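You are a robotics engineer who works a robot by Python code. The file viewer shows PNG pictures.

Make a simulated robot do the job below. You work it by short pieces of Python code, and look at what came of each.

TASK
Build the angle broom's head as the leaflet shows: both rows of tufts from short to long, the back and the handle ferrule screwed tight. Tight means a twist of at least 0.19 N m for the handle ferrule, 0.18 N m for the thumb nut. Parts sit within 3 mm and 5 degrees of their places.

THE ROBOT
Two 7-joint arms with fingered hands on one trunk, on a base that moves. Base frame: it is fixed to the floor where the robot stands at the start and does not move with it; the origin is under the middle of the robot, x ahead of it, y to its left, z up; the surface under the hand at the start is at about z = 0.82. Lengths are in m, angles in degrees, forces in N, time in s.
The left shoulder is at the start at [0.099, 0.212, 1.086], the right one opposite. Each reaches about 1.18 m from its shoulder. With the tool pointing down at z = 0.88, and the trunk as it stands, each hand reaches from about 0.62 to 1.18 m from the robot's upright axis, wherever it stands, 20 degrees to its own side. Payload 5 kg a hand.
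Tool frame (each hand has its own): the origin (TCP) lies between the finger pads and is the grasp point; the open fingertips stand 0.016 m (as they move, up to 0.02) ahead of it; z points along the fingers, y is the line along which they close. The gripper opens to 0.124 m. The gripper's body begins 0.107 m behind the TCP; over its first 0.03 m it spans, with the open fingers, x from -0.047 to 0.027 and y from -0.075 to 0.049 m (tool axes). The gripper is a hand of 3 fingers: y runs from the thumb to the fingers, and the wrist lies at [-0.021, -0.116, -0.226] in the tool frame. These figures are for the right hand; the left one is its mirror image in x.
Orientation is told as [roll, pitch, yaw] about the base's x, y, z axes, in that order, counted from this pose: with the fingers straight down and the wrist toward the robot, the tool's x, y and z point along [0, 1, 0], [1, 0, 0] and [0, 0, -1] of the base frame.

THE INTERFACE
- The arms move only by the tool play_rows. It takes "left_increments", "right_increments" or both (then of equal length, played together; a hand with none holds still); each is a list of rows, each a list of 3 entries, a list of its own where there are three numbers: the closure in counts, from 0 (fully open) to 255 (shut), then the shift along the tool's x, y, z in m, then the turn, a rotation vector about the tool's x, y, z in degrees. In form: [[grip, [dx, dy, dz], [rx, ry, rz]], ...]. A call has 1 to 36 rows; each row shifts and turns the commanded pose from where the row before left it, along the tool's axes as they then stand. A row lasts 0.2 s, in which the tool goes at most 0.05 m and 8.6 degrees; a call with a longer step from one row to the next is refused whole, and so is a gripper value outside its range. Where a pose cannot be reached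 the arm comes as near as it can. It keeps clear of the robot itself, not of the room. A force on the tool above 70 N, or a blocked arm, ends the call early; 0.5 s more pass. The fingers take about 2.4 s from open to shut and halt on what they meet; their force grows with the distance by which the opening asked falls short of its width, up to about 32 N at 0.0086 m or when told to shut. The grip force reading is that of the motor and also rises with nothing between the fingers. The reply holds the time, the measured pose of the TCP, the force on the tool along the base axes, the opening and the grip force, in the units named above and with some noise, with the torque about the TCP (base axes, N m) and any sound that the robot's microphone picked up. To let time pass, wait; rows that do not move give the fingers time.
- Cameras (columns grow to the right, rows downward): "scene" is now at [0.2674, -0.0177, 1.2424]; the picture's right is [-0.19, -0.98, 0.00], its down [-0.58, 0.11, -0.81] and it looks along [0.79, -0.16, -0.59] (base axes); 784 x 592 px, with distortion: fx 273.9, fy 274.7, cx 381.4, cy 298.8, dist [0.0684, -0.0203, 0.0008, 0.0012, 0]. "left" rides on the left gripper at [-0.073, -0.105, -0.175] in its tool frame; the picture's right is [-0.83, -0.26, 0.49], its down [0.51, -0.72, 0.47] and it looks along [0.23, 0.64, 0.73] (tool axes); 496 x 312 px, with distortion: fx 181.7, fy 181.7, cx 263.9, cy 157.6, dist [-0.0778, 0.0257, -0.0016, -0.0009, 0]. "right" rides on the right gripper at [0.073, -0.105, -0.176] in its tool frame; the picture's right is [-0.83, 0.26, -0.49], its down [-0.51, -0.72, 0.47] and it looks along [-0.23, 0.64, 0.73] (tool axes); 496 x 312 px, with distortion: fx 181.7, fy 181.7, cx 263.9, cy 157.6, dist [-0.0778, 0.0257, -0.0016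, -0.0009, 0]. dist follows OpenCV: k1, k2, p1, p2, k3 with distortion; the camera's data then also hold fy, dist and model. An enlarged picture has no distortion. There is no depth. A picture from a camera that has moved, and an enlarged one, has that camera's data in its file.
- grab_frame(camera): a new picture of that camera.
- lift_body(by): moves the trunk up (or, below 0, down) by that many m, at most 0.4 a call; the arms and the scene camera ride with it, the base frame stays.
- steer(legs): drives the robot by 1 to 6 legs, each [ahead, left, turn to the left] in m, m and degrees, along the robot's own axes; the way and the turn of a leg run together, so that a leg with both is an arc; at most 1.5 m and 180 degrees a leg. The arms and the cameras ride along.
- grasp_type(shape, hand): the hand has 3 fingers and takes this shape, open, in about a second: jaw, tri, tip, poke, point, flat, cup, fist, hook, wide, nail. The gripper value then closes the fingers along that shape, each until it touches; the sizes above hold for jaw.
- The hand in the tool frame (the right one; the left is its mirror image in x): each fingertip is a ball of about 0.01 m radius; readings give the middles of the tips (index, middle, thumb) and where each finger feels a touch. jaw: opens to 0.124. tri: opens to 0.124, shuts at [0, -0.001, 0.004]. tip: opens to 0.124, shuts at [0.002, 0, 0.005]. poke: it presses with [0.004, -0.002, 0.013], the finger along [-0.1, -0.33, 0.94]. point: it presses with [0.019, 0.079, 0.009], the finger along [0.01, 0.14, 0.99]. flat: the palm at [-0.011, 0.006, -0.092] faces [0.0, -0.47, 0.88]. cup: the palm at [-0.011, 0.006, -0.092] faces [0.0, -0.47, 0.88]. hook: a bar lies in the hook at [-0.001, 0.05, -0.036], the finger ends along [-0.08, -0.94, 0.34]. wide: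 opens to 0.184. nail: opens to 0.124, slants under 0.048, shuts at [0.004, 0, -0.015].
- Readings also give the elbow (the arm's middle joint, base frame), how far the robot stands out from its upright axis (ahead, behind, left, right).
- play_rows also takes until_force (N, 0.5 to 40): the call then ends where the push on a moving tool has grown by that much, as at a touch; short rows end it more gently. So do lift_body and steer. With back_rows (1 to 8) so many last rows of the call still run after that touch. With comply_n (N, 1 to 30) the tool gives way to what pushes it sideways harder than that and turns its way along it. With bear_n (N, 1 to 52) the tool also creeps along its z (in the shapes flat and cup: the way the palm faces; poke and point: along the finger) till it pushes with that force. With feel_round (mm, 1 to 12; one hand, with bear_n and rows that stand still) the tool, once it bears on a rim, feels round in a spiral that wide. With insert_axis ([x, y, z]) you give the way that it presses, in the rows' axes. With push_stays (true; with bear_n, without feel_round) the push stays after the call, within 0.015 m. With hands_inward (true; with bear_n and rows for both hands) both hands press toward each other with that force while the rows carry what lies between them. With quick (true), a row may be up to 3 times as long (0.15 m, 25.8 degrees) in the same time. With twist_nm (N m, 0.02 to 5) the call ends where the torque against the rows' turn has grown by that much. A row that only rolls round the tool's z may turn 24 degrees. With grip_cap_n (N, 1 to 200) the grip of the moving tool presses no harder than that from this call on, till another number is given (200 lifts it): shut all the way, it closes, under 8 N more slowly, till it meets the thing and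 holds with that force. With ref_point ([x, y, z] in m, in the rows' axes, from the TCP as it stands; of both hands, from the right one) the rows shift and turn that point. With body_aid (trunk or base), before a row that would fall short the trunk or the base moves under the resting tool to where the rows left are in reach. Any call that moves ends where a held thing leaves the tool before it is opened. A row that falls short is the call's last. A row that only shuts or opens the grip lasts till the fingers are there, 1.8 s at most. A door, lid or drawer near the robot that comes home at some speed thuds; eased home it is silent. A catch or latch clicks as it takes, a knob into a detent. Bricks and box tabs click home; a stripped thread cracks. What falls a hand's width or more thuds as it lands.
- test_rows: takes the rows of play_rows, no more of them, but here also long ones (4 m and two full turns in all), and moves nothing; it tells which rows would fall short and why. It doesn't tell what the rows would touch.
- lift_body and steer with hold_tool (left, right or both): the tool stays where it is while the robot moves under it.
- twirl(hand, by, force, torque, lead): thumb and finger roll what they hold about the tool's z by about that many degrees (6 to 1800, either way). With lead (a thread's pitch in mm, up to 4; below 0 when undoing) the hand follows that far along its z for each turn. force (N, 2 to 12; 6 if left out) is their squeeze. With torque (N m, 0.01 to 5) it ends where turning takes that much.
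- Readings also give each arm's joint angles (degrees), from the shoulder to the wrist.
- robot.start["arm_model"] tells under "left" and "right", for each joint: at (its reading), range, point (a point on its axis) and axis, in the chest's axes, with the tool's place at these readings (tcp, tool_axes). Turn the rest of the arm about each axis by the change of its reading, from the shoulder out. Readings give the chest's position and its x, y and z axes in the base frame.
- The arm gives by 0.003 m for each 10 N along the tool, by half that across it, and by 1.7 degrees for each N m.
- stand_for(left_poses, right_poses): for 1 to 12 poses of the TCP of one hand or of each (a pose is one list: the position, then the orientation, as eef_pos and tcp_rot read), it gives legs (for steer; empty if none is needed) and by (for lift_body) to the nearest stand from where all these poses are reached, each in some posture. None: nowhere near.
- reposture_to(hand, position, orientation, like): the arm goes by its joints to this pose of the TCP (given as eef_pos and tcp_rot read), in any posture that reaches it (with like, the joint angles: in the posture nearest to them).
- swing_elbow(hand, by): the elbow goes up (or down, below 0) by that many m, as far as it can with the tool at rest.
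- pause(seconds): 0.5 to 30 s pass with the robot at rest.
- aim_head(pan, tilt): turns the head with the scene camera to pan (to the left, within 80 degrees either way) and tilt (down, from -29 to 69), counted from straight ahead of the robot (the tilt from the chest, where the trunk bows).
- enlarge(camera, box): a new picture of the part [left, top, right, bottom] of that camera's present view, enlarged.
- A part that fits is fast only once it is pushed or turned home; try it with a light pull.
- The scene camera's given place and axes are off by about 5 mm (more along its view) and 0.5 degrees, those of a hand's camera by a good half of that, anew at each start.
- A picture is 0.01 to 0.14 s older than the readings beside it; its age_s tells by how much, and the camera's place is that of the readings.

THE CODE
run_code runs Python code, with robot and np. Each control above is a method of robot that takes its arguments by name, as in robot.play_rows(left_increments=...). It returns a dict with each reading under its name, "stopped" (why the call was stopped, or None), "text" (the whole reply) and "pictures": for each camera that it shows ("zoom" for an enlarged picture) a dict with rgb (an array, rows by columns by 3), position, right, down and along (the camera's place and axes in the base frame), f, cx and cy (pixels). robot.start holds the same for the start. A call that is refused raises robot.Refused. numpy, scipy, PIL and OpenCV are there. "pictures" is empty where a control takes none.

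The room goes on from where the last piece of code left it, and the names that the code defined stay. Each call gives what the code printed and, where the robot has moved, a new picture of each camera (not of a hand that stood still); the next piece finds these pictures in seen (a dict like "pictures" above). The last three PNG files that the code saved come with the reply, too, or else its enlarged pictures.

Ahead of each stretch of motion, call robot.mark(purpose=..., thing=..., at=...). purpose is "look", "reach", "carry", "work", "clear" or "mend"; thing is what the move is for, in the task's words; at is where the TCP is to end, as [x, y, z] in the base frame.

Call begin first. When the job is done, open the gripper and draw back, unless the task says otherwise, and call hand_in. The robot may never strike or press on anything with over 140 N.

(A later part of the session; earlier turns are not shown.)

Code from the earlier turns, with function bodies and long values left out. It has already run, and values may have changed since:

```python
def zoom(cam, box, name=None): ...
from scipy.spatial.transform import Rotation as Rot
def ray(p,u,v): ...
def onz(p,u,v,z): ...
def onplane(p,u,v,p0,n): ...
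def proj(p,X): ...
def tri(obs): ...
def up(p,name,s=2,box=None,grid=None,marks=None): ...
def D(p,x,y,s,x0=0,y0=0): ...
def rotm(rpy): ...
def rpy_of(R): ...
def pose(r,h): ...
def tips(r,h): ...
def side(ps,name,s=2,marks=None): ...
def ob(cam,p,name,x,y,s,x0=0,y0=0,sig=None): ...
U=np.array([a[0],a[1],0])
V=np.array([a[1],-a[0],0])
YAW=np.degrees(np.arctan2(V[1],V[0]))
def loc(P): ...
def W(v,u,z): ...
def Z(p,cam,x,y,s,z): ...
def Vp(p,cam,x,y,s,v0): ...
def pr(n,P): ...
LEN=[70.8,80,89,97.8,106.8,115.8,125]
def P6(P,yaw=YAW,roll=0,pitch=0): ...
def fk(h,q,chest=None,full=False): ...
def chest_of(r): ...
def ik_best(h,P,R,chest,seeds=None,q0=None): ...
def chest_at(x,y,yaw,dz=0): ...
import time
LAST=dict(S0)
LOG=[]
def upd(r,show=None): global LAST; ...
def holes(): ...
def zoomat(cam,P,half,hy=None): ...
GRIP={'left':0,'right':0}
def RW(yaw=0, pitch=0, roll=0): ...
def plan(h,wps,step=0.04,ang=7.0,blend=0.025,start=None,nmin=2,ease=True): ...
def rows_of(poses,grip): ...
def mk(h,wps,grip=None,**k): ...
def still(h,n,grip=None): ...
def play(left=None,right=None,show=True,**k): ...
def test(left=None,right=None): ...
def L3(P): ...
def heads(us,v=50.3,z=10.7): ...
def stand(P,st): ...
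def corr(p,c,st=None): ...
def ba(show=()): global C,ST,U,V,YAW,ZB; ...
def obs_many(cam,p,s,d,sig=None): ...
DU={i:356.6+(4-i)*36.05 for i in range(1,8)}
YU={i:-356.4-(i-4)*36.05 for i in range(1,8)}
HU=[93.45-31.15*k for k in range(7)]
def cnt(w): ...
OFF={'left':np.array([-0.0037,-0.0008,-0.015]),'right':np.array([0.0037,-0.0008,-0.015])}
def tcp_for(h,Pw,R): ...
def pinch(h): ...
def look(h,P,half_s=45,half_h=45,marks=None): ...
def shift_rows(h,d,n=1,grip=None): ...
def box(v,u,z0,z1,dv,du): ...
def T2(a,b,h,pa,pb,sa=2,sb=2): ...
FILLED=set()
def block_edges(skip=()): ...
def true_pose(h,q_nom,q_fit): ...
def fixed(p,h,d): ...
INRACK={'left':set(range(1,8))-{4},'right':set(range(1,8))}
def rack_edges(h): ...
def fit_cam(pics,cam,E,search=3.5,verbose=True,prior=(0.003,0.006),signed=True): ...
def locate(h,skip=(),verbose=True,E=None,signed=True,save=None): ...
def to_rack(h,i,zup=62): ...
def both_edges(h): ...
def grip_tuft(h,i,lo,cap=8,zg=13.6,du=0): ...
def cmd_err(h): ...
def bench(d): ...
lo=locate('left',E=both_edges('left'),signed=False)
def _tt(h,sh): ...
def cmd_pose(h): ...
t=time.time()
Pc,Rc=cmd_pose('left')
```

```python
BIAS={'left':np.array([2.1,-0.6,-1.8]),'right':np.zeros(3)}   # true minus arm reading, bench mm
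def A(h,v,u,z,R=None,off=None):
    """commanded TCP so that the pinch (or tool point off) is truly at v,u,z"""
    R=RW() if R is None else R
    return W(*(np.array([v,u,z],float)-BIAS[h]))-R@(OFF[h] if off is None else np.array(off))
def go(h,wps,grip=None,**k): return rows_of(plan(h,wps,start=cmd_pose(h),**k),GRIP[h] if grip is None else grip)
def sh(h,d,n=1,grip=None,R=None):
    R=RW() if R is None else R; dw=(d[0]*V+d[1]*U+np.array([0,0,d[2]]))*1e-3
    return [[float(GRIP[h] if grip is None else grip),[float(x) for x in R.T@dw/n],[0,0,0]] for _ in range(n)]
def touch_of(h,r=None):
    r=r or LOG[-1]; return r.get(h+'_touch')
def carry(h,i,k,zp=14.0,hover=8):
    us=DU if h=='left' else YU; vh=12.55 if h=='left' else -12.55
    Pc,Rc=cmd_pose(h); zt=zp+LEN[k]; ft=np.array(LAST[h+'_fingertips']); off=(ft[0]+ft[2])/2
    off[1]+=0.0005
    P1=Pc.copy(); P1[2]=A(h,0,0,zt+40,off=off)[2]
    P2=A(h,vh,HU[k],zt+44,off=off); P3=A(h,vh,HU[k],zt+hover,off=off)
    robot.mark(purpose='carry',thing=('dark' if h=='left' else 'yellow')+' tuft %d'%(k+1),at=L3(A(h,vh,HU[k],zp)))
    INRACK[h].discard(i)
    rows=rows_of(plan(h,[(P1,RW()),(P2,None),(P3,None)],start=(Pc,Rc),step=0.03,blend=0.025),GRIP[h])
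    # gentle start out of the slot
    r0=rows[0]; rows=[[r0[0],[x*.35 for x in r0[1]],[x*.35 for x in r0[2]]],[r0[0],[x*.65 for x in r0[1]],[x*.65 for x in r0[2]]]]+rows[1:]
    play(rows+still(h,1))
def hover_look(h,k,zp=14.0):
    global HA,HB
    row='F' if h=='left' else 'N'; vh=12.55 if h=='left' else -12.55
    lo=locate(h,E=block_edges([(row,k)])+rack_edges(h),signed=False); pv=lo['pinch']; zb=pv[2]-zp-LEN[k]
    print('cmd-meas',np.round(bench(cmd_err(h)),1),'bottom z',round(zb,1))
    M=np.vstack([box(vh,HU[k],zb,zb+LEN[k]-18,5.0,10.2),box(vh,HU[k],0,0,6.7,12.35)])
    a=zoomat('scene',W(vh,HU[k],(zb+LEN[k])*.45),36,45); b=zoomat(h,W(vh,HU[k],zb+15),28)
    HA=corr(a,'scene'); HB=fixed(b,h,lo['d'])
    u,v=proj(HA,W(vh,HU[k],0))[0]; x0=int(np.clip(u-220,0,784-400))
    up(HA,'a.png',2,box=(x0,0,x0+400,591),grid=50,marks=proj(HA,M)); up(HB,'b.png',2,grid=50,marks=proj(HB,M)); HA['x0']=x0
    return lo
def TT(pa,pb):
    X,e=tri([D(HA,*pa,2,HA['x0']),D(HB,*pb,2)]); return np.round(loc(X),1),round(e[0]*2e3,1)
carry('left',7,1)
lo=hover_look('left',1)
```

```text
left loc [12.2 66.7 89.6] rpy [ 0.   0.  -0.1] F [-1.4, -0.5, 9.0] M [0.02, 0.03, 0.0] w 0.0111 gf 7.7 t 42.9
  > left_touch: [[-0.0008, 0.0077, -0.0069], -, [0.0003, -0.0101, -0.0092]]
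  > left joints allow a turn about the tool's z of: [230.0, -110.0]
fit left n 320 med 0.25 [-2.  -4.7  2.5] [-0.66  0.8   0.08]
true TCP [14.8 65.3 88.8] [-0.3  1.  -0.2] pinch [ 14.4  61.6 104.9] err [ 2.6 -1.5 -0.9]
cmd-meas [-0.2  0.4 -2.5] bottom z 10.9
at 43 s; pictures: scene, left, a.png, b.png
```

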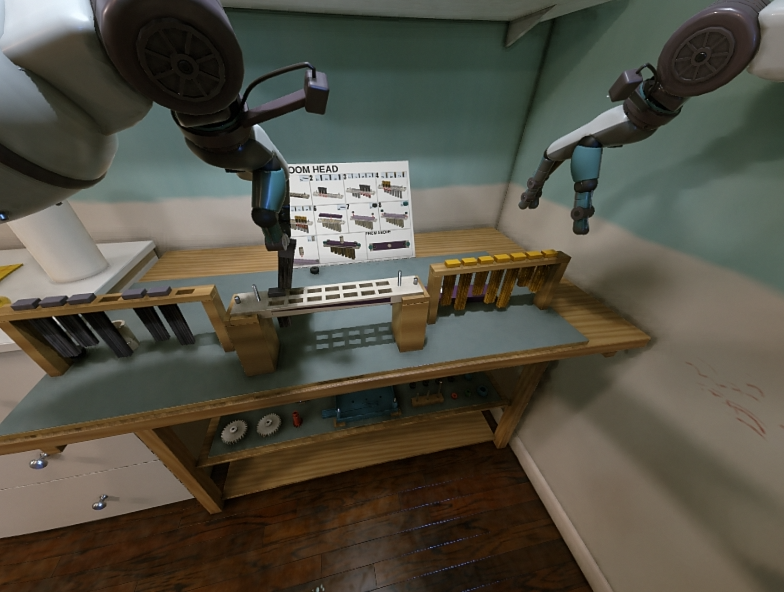

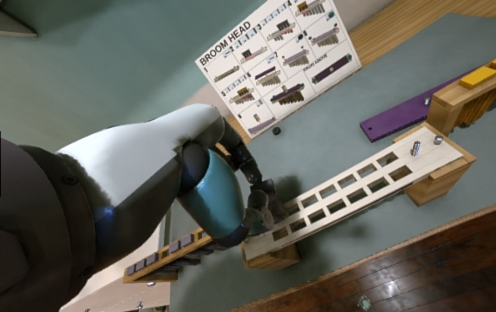

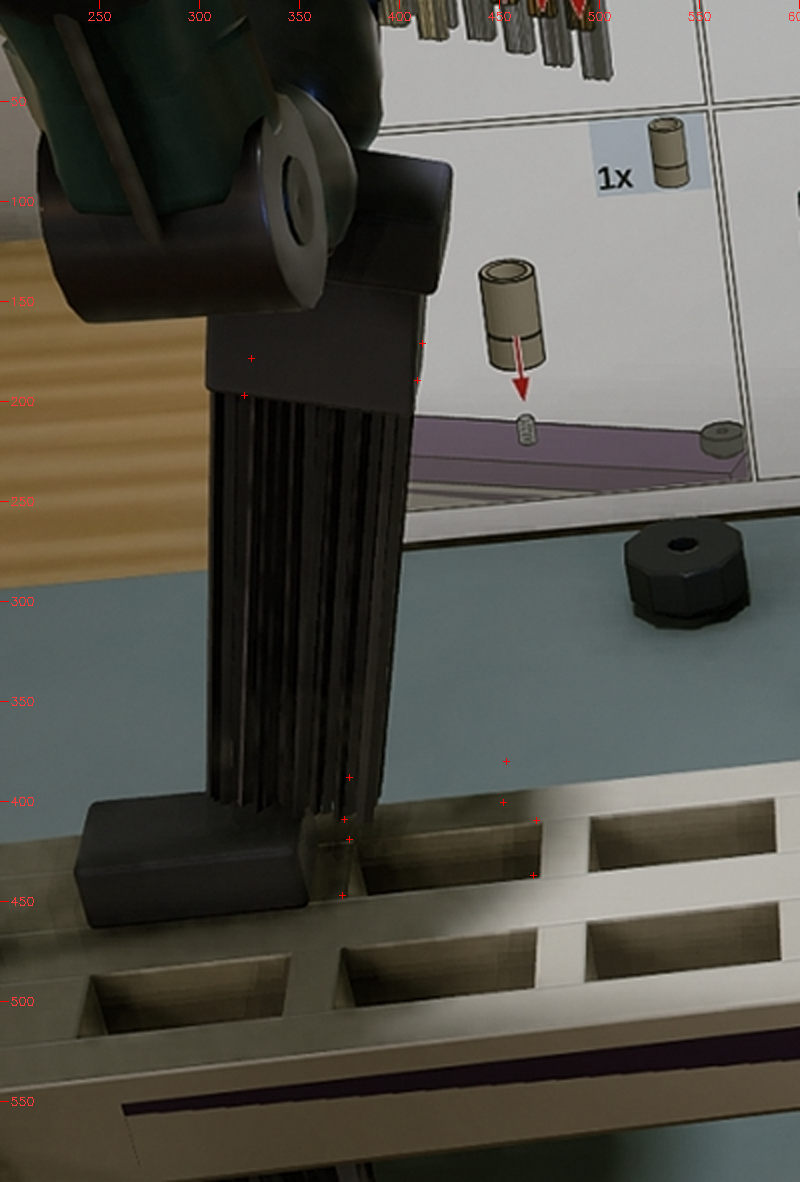

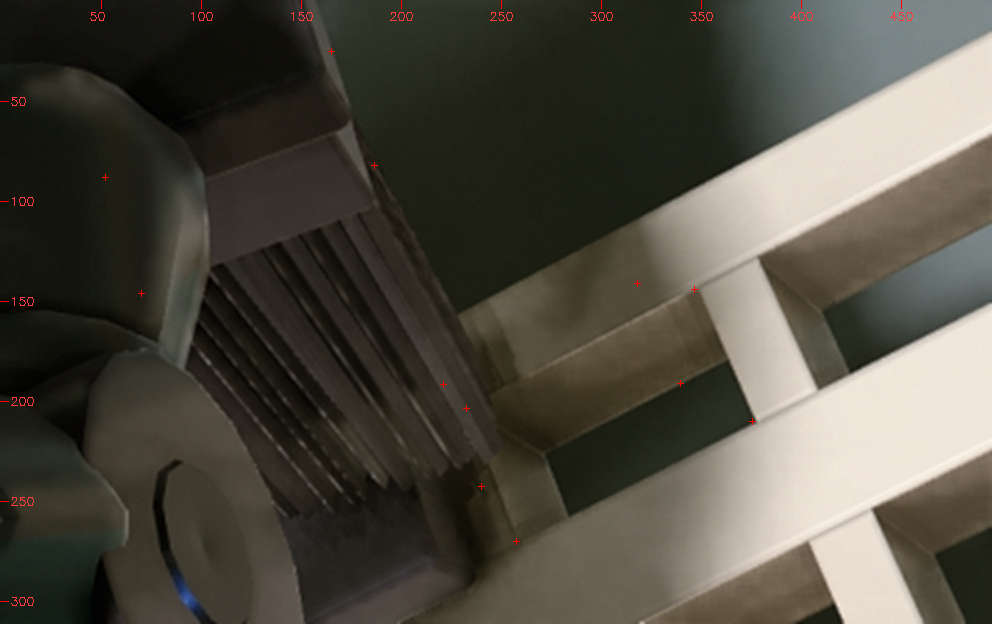

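```python
robot.mark(purpose='mend',thing='dark tuft 2',at=L3(pose(LAST,'left')[0]+[0,0,.01]))
play(sh('left',(-1.5,0,10),3)+still('left',2))
lo=hover_look('left',1)
```

```text
left loc [ 9.9 69.  95. ] rpy [ 0.1  0.2 -0. ] F [0.2, -0.4, -0.8] M [-0.01, 0.0, 0.01] w 0.0099 gf 7.9 t 43.9
  > left_mean force: [0.25, 0.21, -0.4]
  > left_touch: [[0.0002, 0.0083, -0.0056], -, [0.0003, -0.0085, -0.0083]]
  > right_mean force: [0.0, 0.23, 0.11]
  > left joints allow a turn about the tool's z of: [230.0, -110.0]
fit left n 319 med 0.25 [-2.5 -4.7  3.8] [-0.79  0.78  0.15]
true TCP [13.2 68.5 93.3] [-0.2  1.3 -0.1] pinch [ 12.1  64.7 109.5] err [ 3.2 -0.4 -1.7]
cmd-meas [ 0.5 -1.9  1.3] bottom z 15.5
at 44 s; pictures: scene, left, a.png, b.png
```

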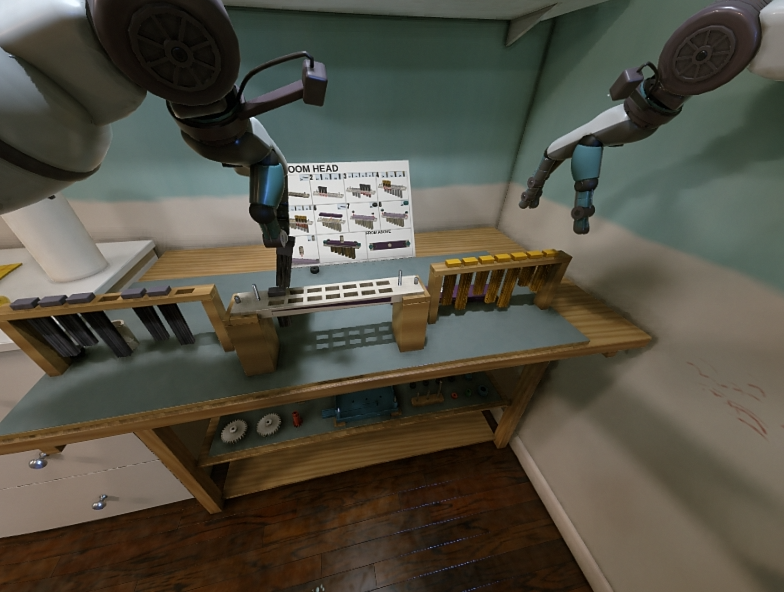

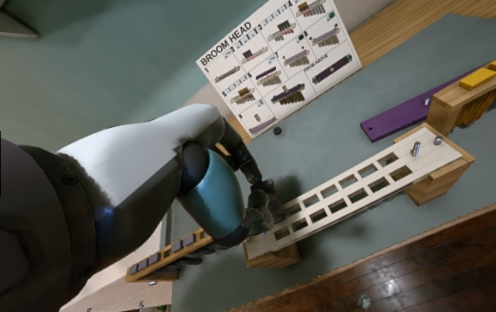

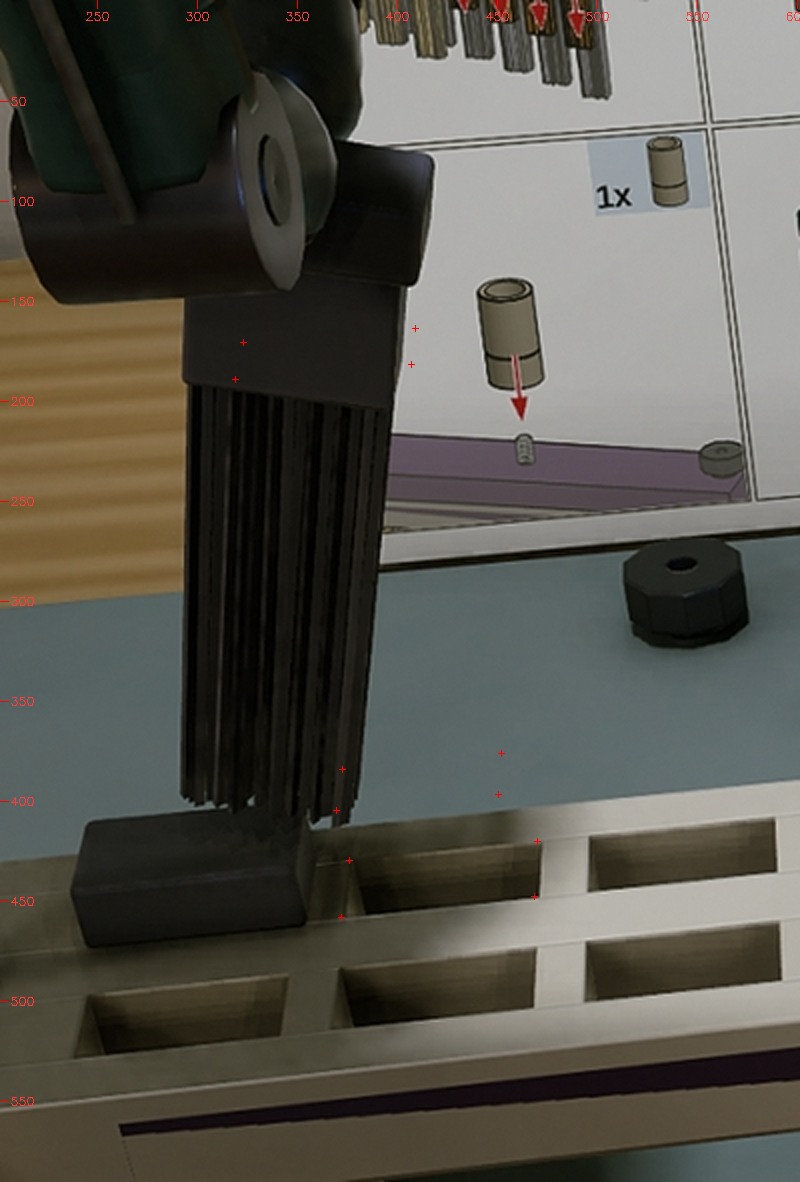

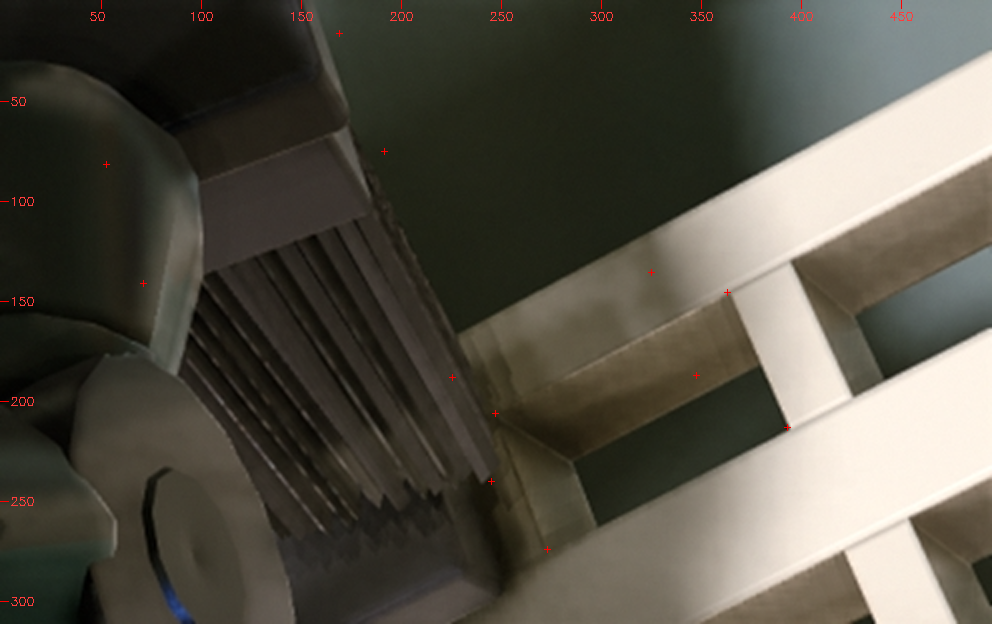

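```python
print(TT((392,408),(372,212)),TT((352,824),(495,476)))
def SV(pa,v0): return np.round(loc(onplane(HA,*D(HA,*pa,2,HA['x0'])[1:],W(v0,0,0),V)),1)
for pa in [(183,381),(392,408),(181,799),(352,824)]: print(SV(pa,6.0),SV(pa,8.0))
```

```text
(array([ 6.2, 55.5, 72.7]), 0.8) (array([ 8.8, 72. , 12.6]), 1.6)
[ 6.  78.1 78.5] [ 8.  78.5 77.5]
[ 6.  55.1 72.7] [ 8.  55.4 71.7]
[ 6.  90.6 20.5] [ 8.  91.1 19.3]
[ 6.  70.7 14.1] [ 8.  71.1 12.8]
at 44 s; pictures: none, as the robot has not moved
```

```python
Rr=RW(roll=-13.8); bias=np.array([3.0,-0.8,-1.3])
T1=W(*(np.array([12.6,68.25,94.0])-bias)); T2_=W(*(np.array([12.6,68.25,84.0])-bias))
robot.mark(purpose='mend',thing='dark tuft 2',at=L3(T2_))
play(go('left',[(T1,Rr),(T2_,None)],step=0.005,ang=4,blend=0.002)+still('left',2))
lo=hover_look('left',1)
```

```text
left loc [ 9.7 70.3 86.1] rpy [-13.8   0.    0.1] F [0.4, 0.4, -0.1] M [-0.04, 0.0, 0.0] w 0.0089 gf 8.1 t 45.8
  > left_mean force: [0.32, -0.36, -0.25]
  > left_touch: [[0.0002, 0.0073, -0.0063], -, [-0.0001, -0.0098, -0.0082]]
  > right_mean force: [-0.1, 0.0, -0.35]
  > left joints allow a turn about the tool's z of: [230.0, -120.0]
fit left n 301 med 0.25 [-2.1 -2.7  2.9] [-0.43  0.49 -0.05]
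true TCP [12.1 70.2 84.8] [-14.1   0.6  -0. ] pinch [ 10.8  70.4 101.5] err [ 2.4 -0.1 -1.3]
cmd-meas [-0.4 -1.3 -0.6] bottom z 7.5
at 46 s; pictures: scene, left, a.png, b.png
```

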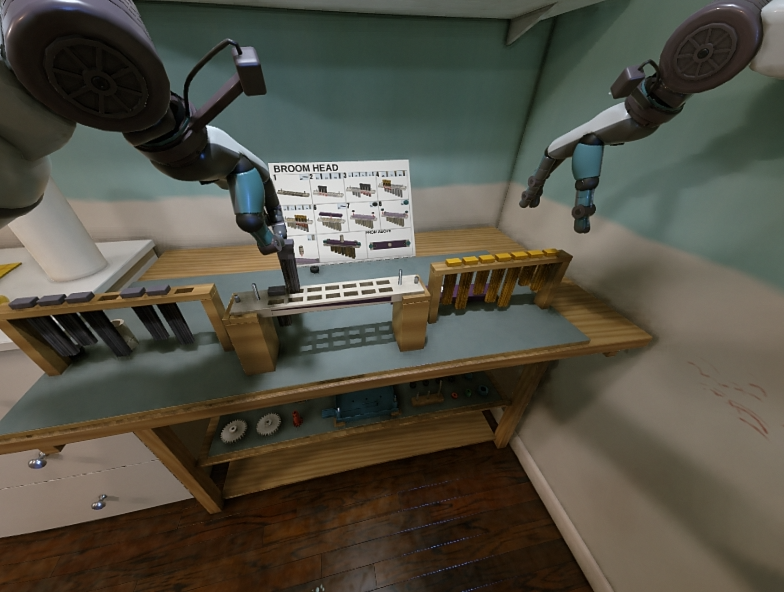

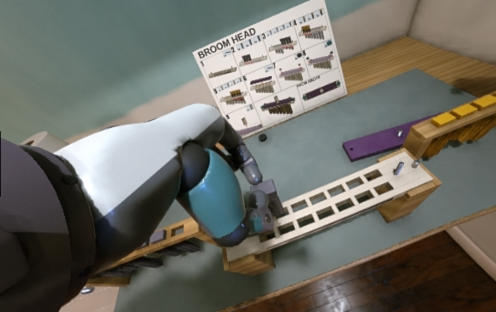

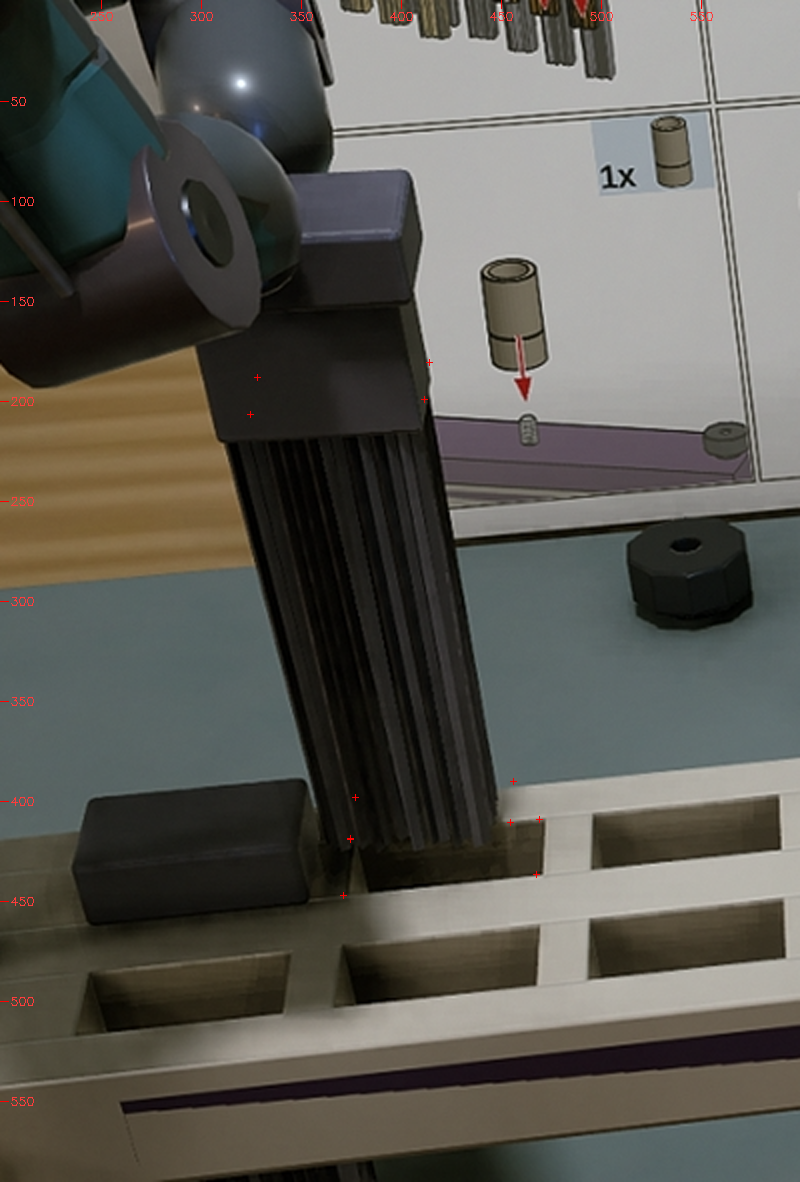

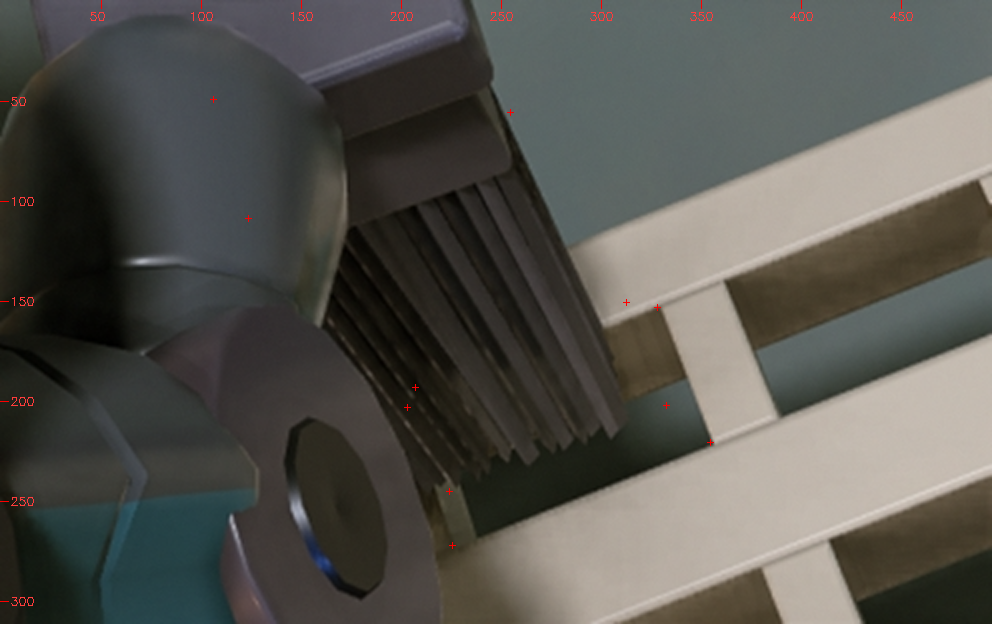

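```python
pf,e1=TT((424,430),(512,168)); bf,e2=TT((492,842),(618,433)); print(pf,e1,bf,e2)
pl=SV((219,441),pf[0]); bl=SV((325,849),bf[0]); print(pl,bl)
plug=np.array([pf[0]+6.1,(pf[1]+pl[1])/2,(pf[2]+pl[2])/2]); bot=np.array([bf[0]+5,(bf[1]+bl[1])/2,(bf[2]+bl[2])/2]); print(plug,bot)
```

```text
[ 4.9 53.  66.7] 1.2 [ 8.2 56.   4.2] 2.0
[ 4.9 76.2 67.6] [ 8.2 76.   5.9]
[11.   64.6  67.15] [13.2  66.    5.05]
at 46 s; pictures: none, as the robot has not moved
```

```python
robot.mark(purpose='carry',thing='dark tuft 2',at=L3(pose(LAST,'left')[0]-[0,0,.085]))
rows=sh('left',(-0.2,-2.5,0),1,R=Rr)+still('left',1)+sh('left',(0,0,-15),3,R=Rr)+sh('left',(1.6,1.0,-45),9,R=Rr)+sh('left',(0,0,-28),7,R=Rr)
play(rows,until_force=5)
lo=locate('left',E=block_edges([('F',1)])+rack_edges('left'),signed=False)
a,b=look('left',W(12.6,HU[1],10),30,30)
```

```text
left loc [10.1 68.2 20.2] rpy [-13.8   0.    0.1] F [0.6, -0.7, -0.1] M [0.01, -0.05, 0.01] w 0.0085 gf 8.0 t 50.0
STOPPED: stopped in row 18 (left hand): the force on the tool changed by as much as was asked; the commanded pose now lies on the row's line, as far along as the tool got
  > left_touch: [[-0.0005, 0.0073, -0.0064], -, [-0.0009, -0.0102, -0.0085]]
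  > left joints allow a turn about the tool's z of: [240.0, -100.0]
  > stopped in row 18 (left hand): the force on the tool changed by as much as was asked; the commanded pose now lies on the row's line, as far along as the tool got
fit left n 276 med 0.25 [-1.5 -3.1  4.6] [-0.5   0.56 -0.03]
true TCP [13.6 67.4 17.4] [-14.1   0.7  -0.1] pinch [11.6 66.2 33.3] err [ 3.5 -0.8 -2.8]
at 50 s; pictures: scene, left, a.png, b.png
```

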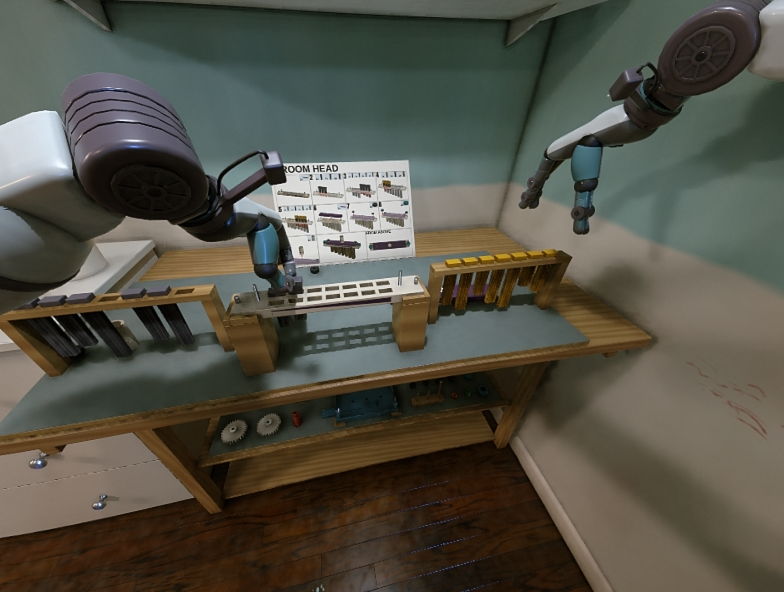

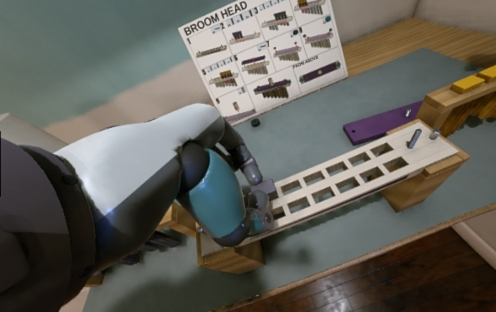

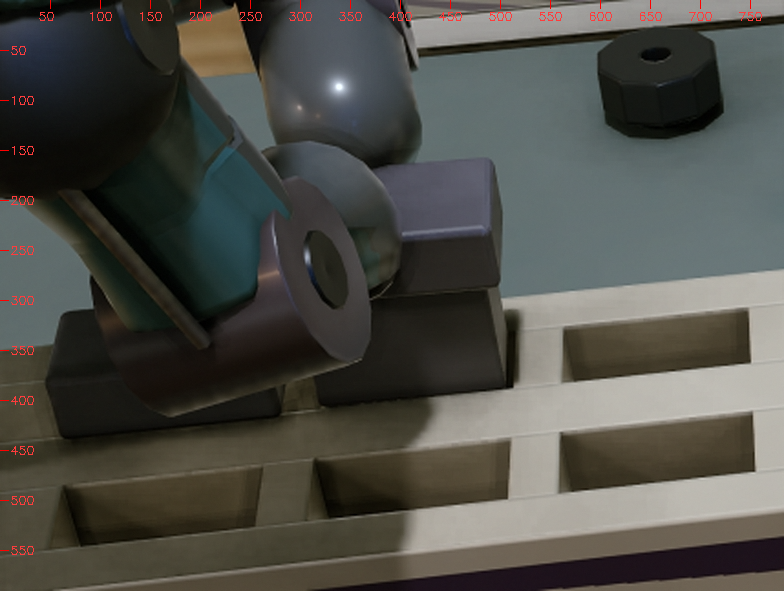

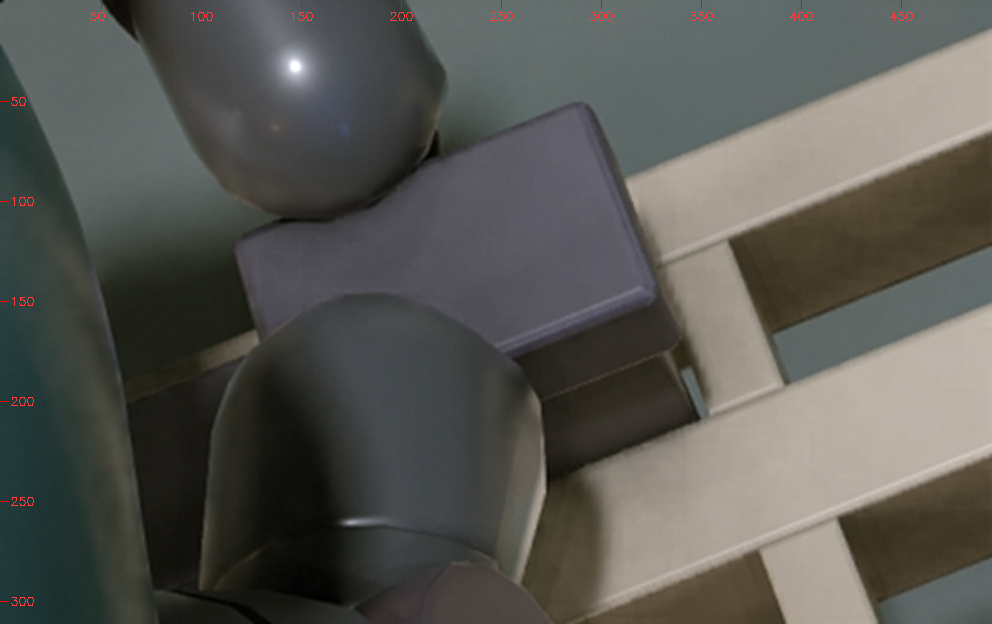

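```python
print(bench(cmd_err('left')))
robot.mark(purpose='work',thing='dark tuft 2',at=L3(pose(LAST,'left')[0]-[0,0,.018]))
play(sh('left',(0.6,-1.0,0),1,R=Rr)+sh('left',(0,0,-21),7,R=Rr),until_force=6)
lo=locate('left',E=block_edges([('F',1)])+rack_edges('left'),signed=False)
a,b=look('left',W(12.6,HU[1],10),30,30)
```

```text
[ 0.8152 -0.0635 -1.5429]
left loc [10.7 67.1  1.2] rpy [-13.8   0.    0.1] F [1.2, -0.5, 1.2] M [-0.02, 0.04, 0.01] w 0.0086 gf 7.9 t 52.3
STOPPED: stopped in row 8 (left hand): the force on the tool changed by as much as was asked; the commanded pose now lies on the row's line, as far along as the tool got
  > left_touch: [[0.0001, 0.0067, -0.0061], -, [-0.0001, -0.0102, -0.0073]]
  > left joints allow a turn about the tool's z of: [240.0, -100.0]
  > stopped in row 8 (left hand): the force on the tool changed by as much as was asked; the commanded pose now lies on the row's line, as far along as the tool got
fit left n 265 med 0.25 [-2.6 -2.5  3.2] [-0.33  0.62 -0.04]
true TCP [13.6 67.  -0.3] [-14.2   0.5  -0.2] pinch [11.6 65.9 15.6] err [ 2.9 -0.1 -1.5]
at 52 s; pictures: scene, left, a.png, b.png
```

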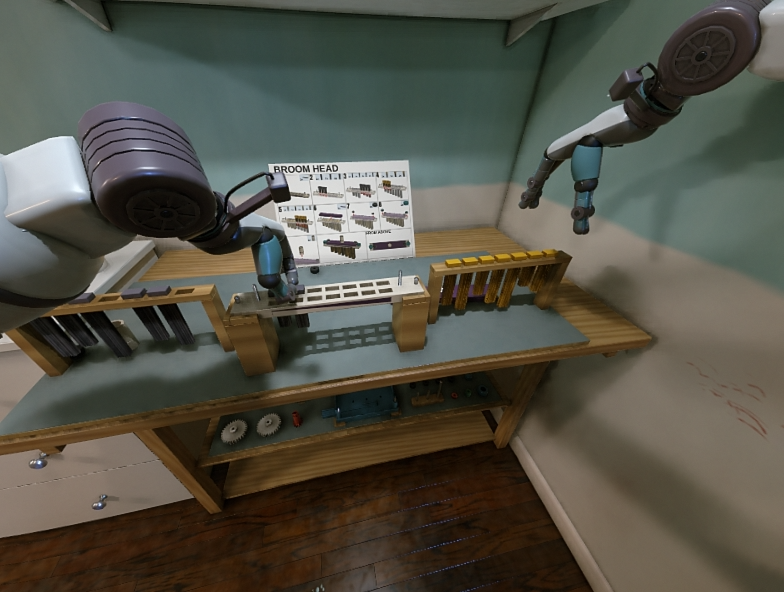

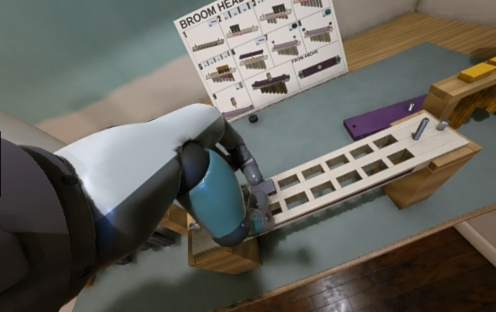

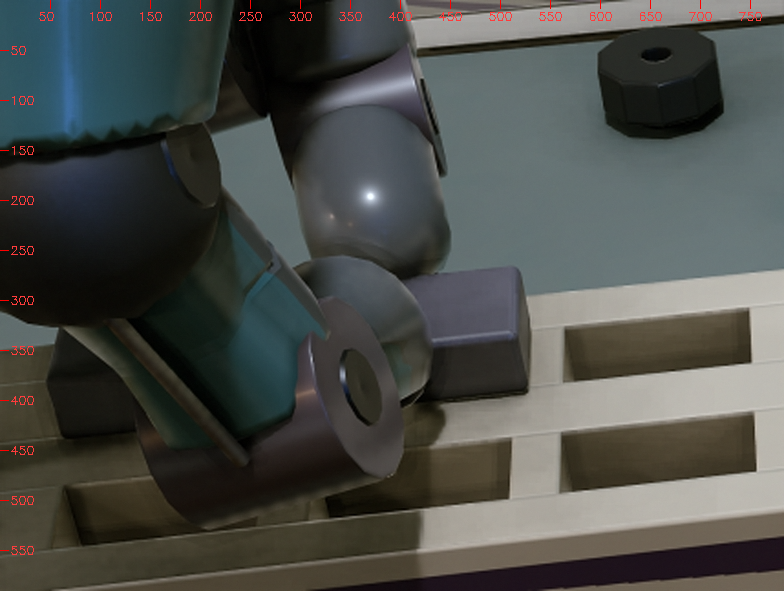

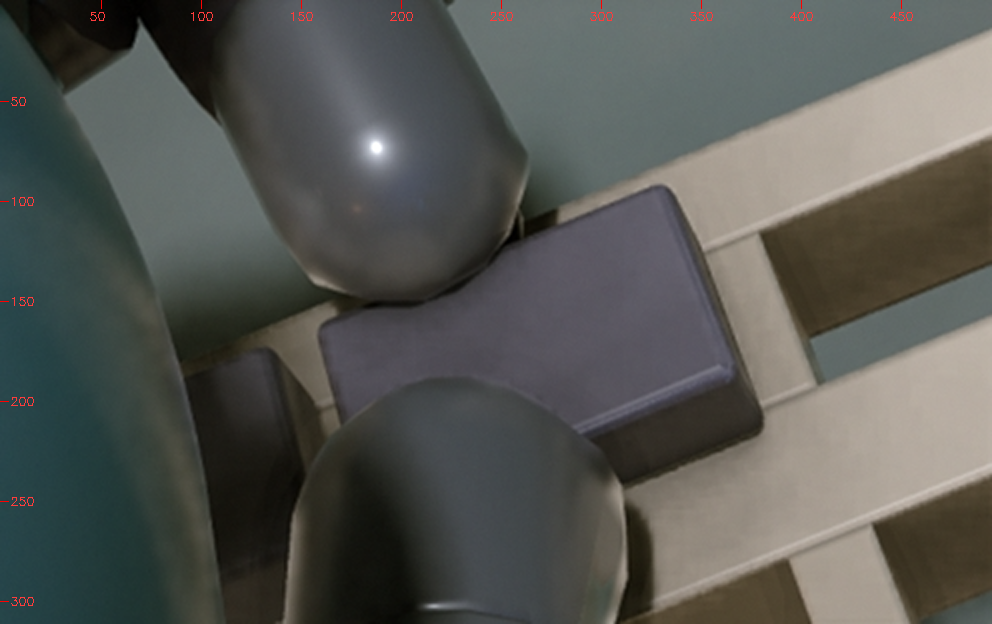

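```python
BIAS['left']=np.array([2.4,-0.5,-1.6])
ZG=12.6
def fetch(h,i,k):
    us=DU if h=='left' else YU; vc=50.4 if h=='left' else 49.9
    Pc,Rc=cmd_pose(h); P1=Pc.copy(); P1[2]=max(Pc[2],A(h,0,0,66)[2])
    P3=A(h,vc,us[i],28)
    robot.mark(purpose='reach',thing=('dark' if h=='left' else 'yellow')+' tuft %d'%(k+1),at=L3(A(h,vc,us[i],ZG)))
    pl=plan(h,[(P1,Rc if np.degrees(Rot.from_matrix(Rc@RW().T).magnitude())>2 else RW()),(A(h,vc,us[i],66),RW()),(P3,None)],start=(Pc,Rc),step=0.035,blend=0.018)
    play(rows_of(pl,cnt(24))+still(h,1,cnt(24)))
    lo=locate(h,E=both_edges(h),signed=False)
    tc=lo['pinch']+bench(cmd_err(h))*0.7
    d=np.array([vc,us[i],ZG])-tc; print('descend by',np.round(d,1))
    assert abs(d[0])<4 and abs(d[1])<4 and -20<d[2]<-11
    play(sh(h,(d[0],d[1],d[2]*0.3),1)+sh(h,(0,0,d[2]*0.7),3),until_force=4)
    r=play(still(h,1,255),grip_cap_n=8)
    print('pinch reading',np.round(pinch(h),1))
    t=r.get(h+'_touch'); 
    ok=0.009<LAST[h+'_grip_width']<0.0165 and t is not None
    return ok
def carry(h,i,k,zp=ZG+0.6,hover=14):
    us=DU if h=='left' else YU; vh=12.55 if h=='left' else -12.55
    Pc,Rc=cmd_pose(h); zt=zp+LEN[k]; ft=np.array(LAST[h+'_fingertips']); off=(ft[0]+ft[2])/2
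    off[1]+=0.0005
    P1=Pc.copy(); P1[2]=A(h,0,0,zt+56,off=off)[2]
    P2=A(h,vh,HU[k],zt+56,off=off); P3=A(h,vh,HU[k],zt+hover,off=off)
    robot.mark(purpose='carry',thing=('dark' if h=='left' else 'yellow')+' tuft %d'%(k+1),at=L3(A(h,vh,HU[k],zp)))
    INRACK[h].discard(i)
    Pm=Pc.copy(); Pm[2]=A(h,0,0,zt+34,off=off)[2]
    up1=plan(h,[(Pm,RW())],start=(Pc,Rc),step=0.026)
    rest=plan(h,[(P1,RW()),(P2,None),(P3,None)],start=up1[-1],step=0.03,blend=[0.02,0.018])
    play(rows_of(up1+rest[1:],GRIP[h])+still(h,1))
def release(h,k):
    FILLED.add(('F' if h=='left' else 'N',k))
    robot.mark(purpose='clear',thing=('dark' if h=='left' else 'yellow')+' tuft %d'%(k+1),at=L3(pose(LAST,h)[0]))
    play(still(h,1,cnt(24)),show=False)
release('left',1)
ok=fetch('left',2,2); print(ok,LOG[-1].get('left_touch'))
a,b=look('left',W(50,DU[2],10),30,30)
```

```text
> left_mean force: [0.29, 0.11, 0.57]
  > right_mean force: [0.05, -0.07, 0.07]
  > left joints allow a turn about the tool's z of: [240.0, -100.0]
left loc [ 48.1 434.6  16.1] rpy [-0.2  0.  -0.1] F [-0.1, 0.3, -0.4] M [0.02, 0.01, 0.02] w 0.0251 gf 0.1 t 57.3
  > left joints allow a turn about the tool's z of: [190.0, -150.0]
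fit left n 167 med 0.25 [ 0.2 -1.3  4.1] [-0.18  0.54 -0.06]
true TCP [ 50.5 433.4  12.4] [-0.6  0.4 -0.2] pinch [ 50.1 429.8  28. ] err [ 2.4 -1.3 -3.7]
descend by [  0.9   0.3 -13.6]
left loc [ 49.7 433.2   1.4] rpy [-0.1  0.  -0.1] F [0.9, 0.9, 0.0] M [-0.02, 0.04, -0.04] w 0.0251 gf 0.1 t 58.6
  > left joints allow a turn about the tool's z of: [190.0, -140.0]
left loc [ 51.  433.6   2.1] rpy [-0.2  0.  -0.1] F [1.3, 0.0, 0.8] M [0.04, -0.02, 0.04] w 0.0112 gf 8.3 t 60.1
  > left_mean force: [0.83, -0.27, 0.37]
  > left_touch: [[-0.0009, 0.0076, -0.0073], -, [0.0002, -0.0098, -0.0081]]
  > right_mean force: [0.17, -0.07, 0.08]
  > left joints allow a turn about the tool's z of: [190.0, -140.0]
pinch reading [ 49.8 429.1  17.9]
True [[-0.0009, 0.0076, -0.0073], None, [0.0002, -0.0098, -0.0081]]
at 60 s; pictures: scene, left, a.png, b.png
```

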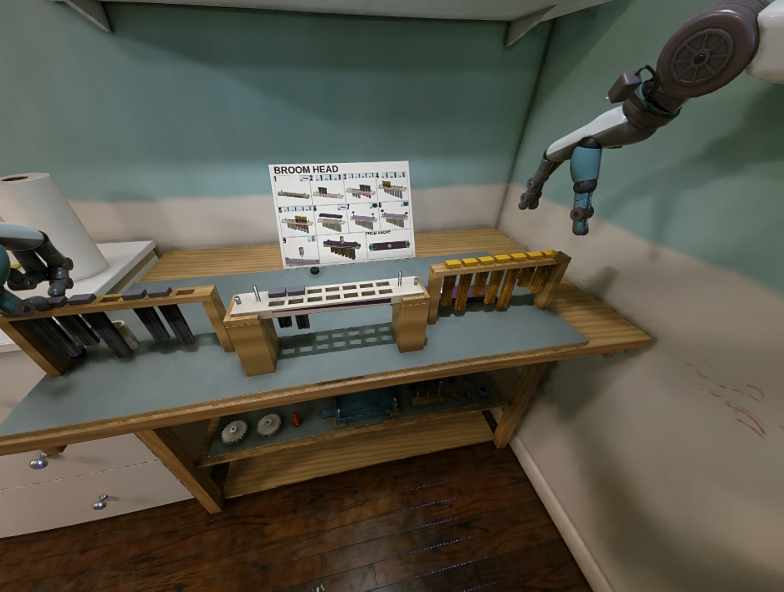

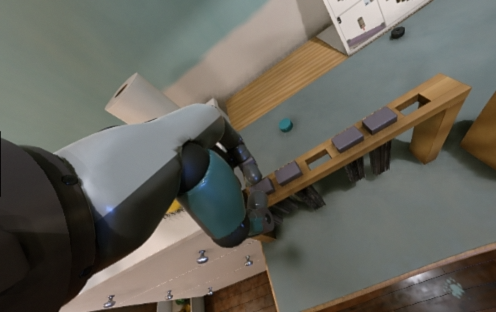

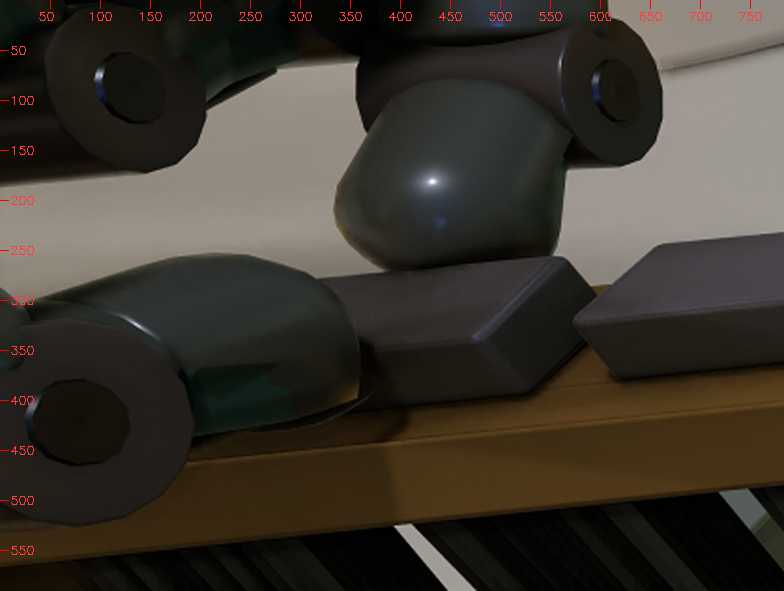

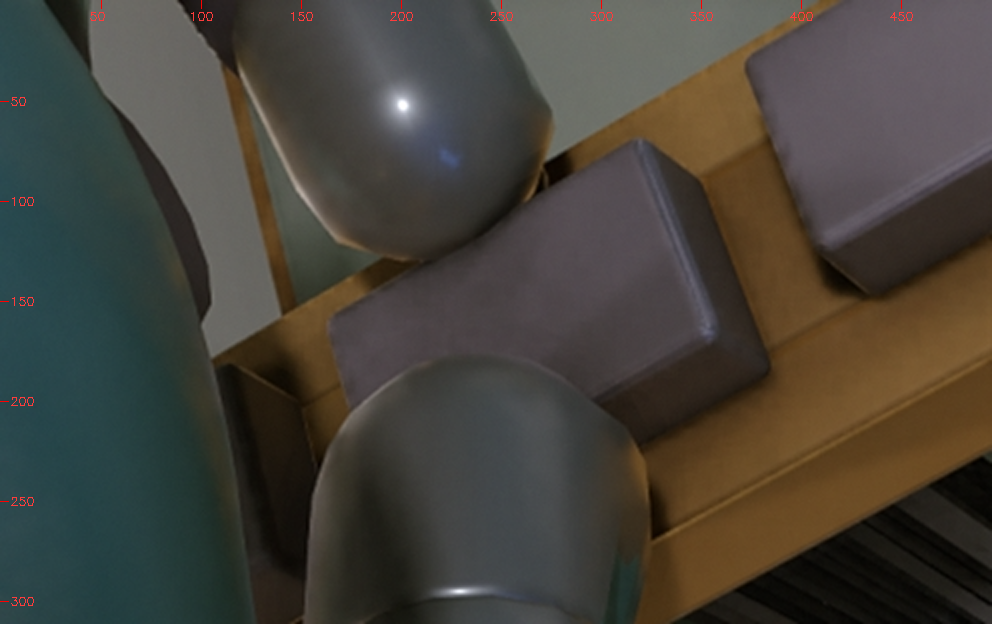

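```python
BIAS['left']=np.array([2.2,-0.7,0.0]); ZG=14.0
ce=bench(cmd_err('left')); print(ce)
dz=ZG-(pinch('left')[2]+ce[2]); print(dz)
robot.mark(purpose='mend',thing='dark tuft 3',at=L3(pose(LAST,'left')[0]+[0,0,dz*1e-3]))
play(still('left',1,cnt(23))+sh('left',(-1.0,0,dz),2,grip=cnt(23))+still('left',1,255),grip_cap_n=8)
print(pinch('left'))
a,b=look('left',W(50,DU[2],10),30,30)
```

```text
[-3.2587 -0.324  -1.4294]
-2.4578481567297175
left loc [ 48.7 433.6   0.3] rpy [-0.2  0.  -0.1] F [3.6, 1.0, 0.8] M [0.01, 0.04, 0.02] w 0.0136 gf 8.6 t 62.6
  > left_touch: [[-0.002, 0.0087, -0.0089], -, [-0.0027, -0.009, -0.0127]]
  > left joints allow a turn about the tool's z of: [200.0, -140.0]
[ 48.1401 428.906   15.7378]
at 63 s; pictures: scene, a.png, b.png
```

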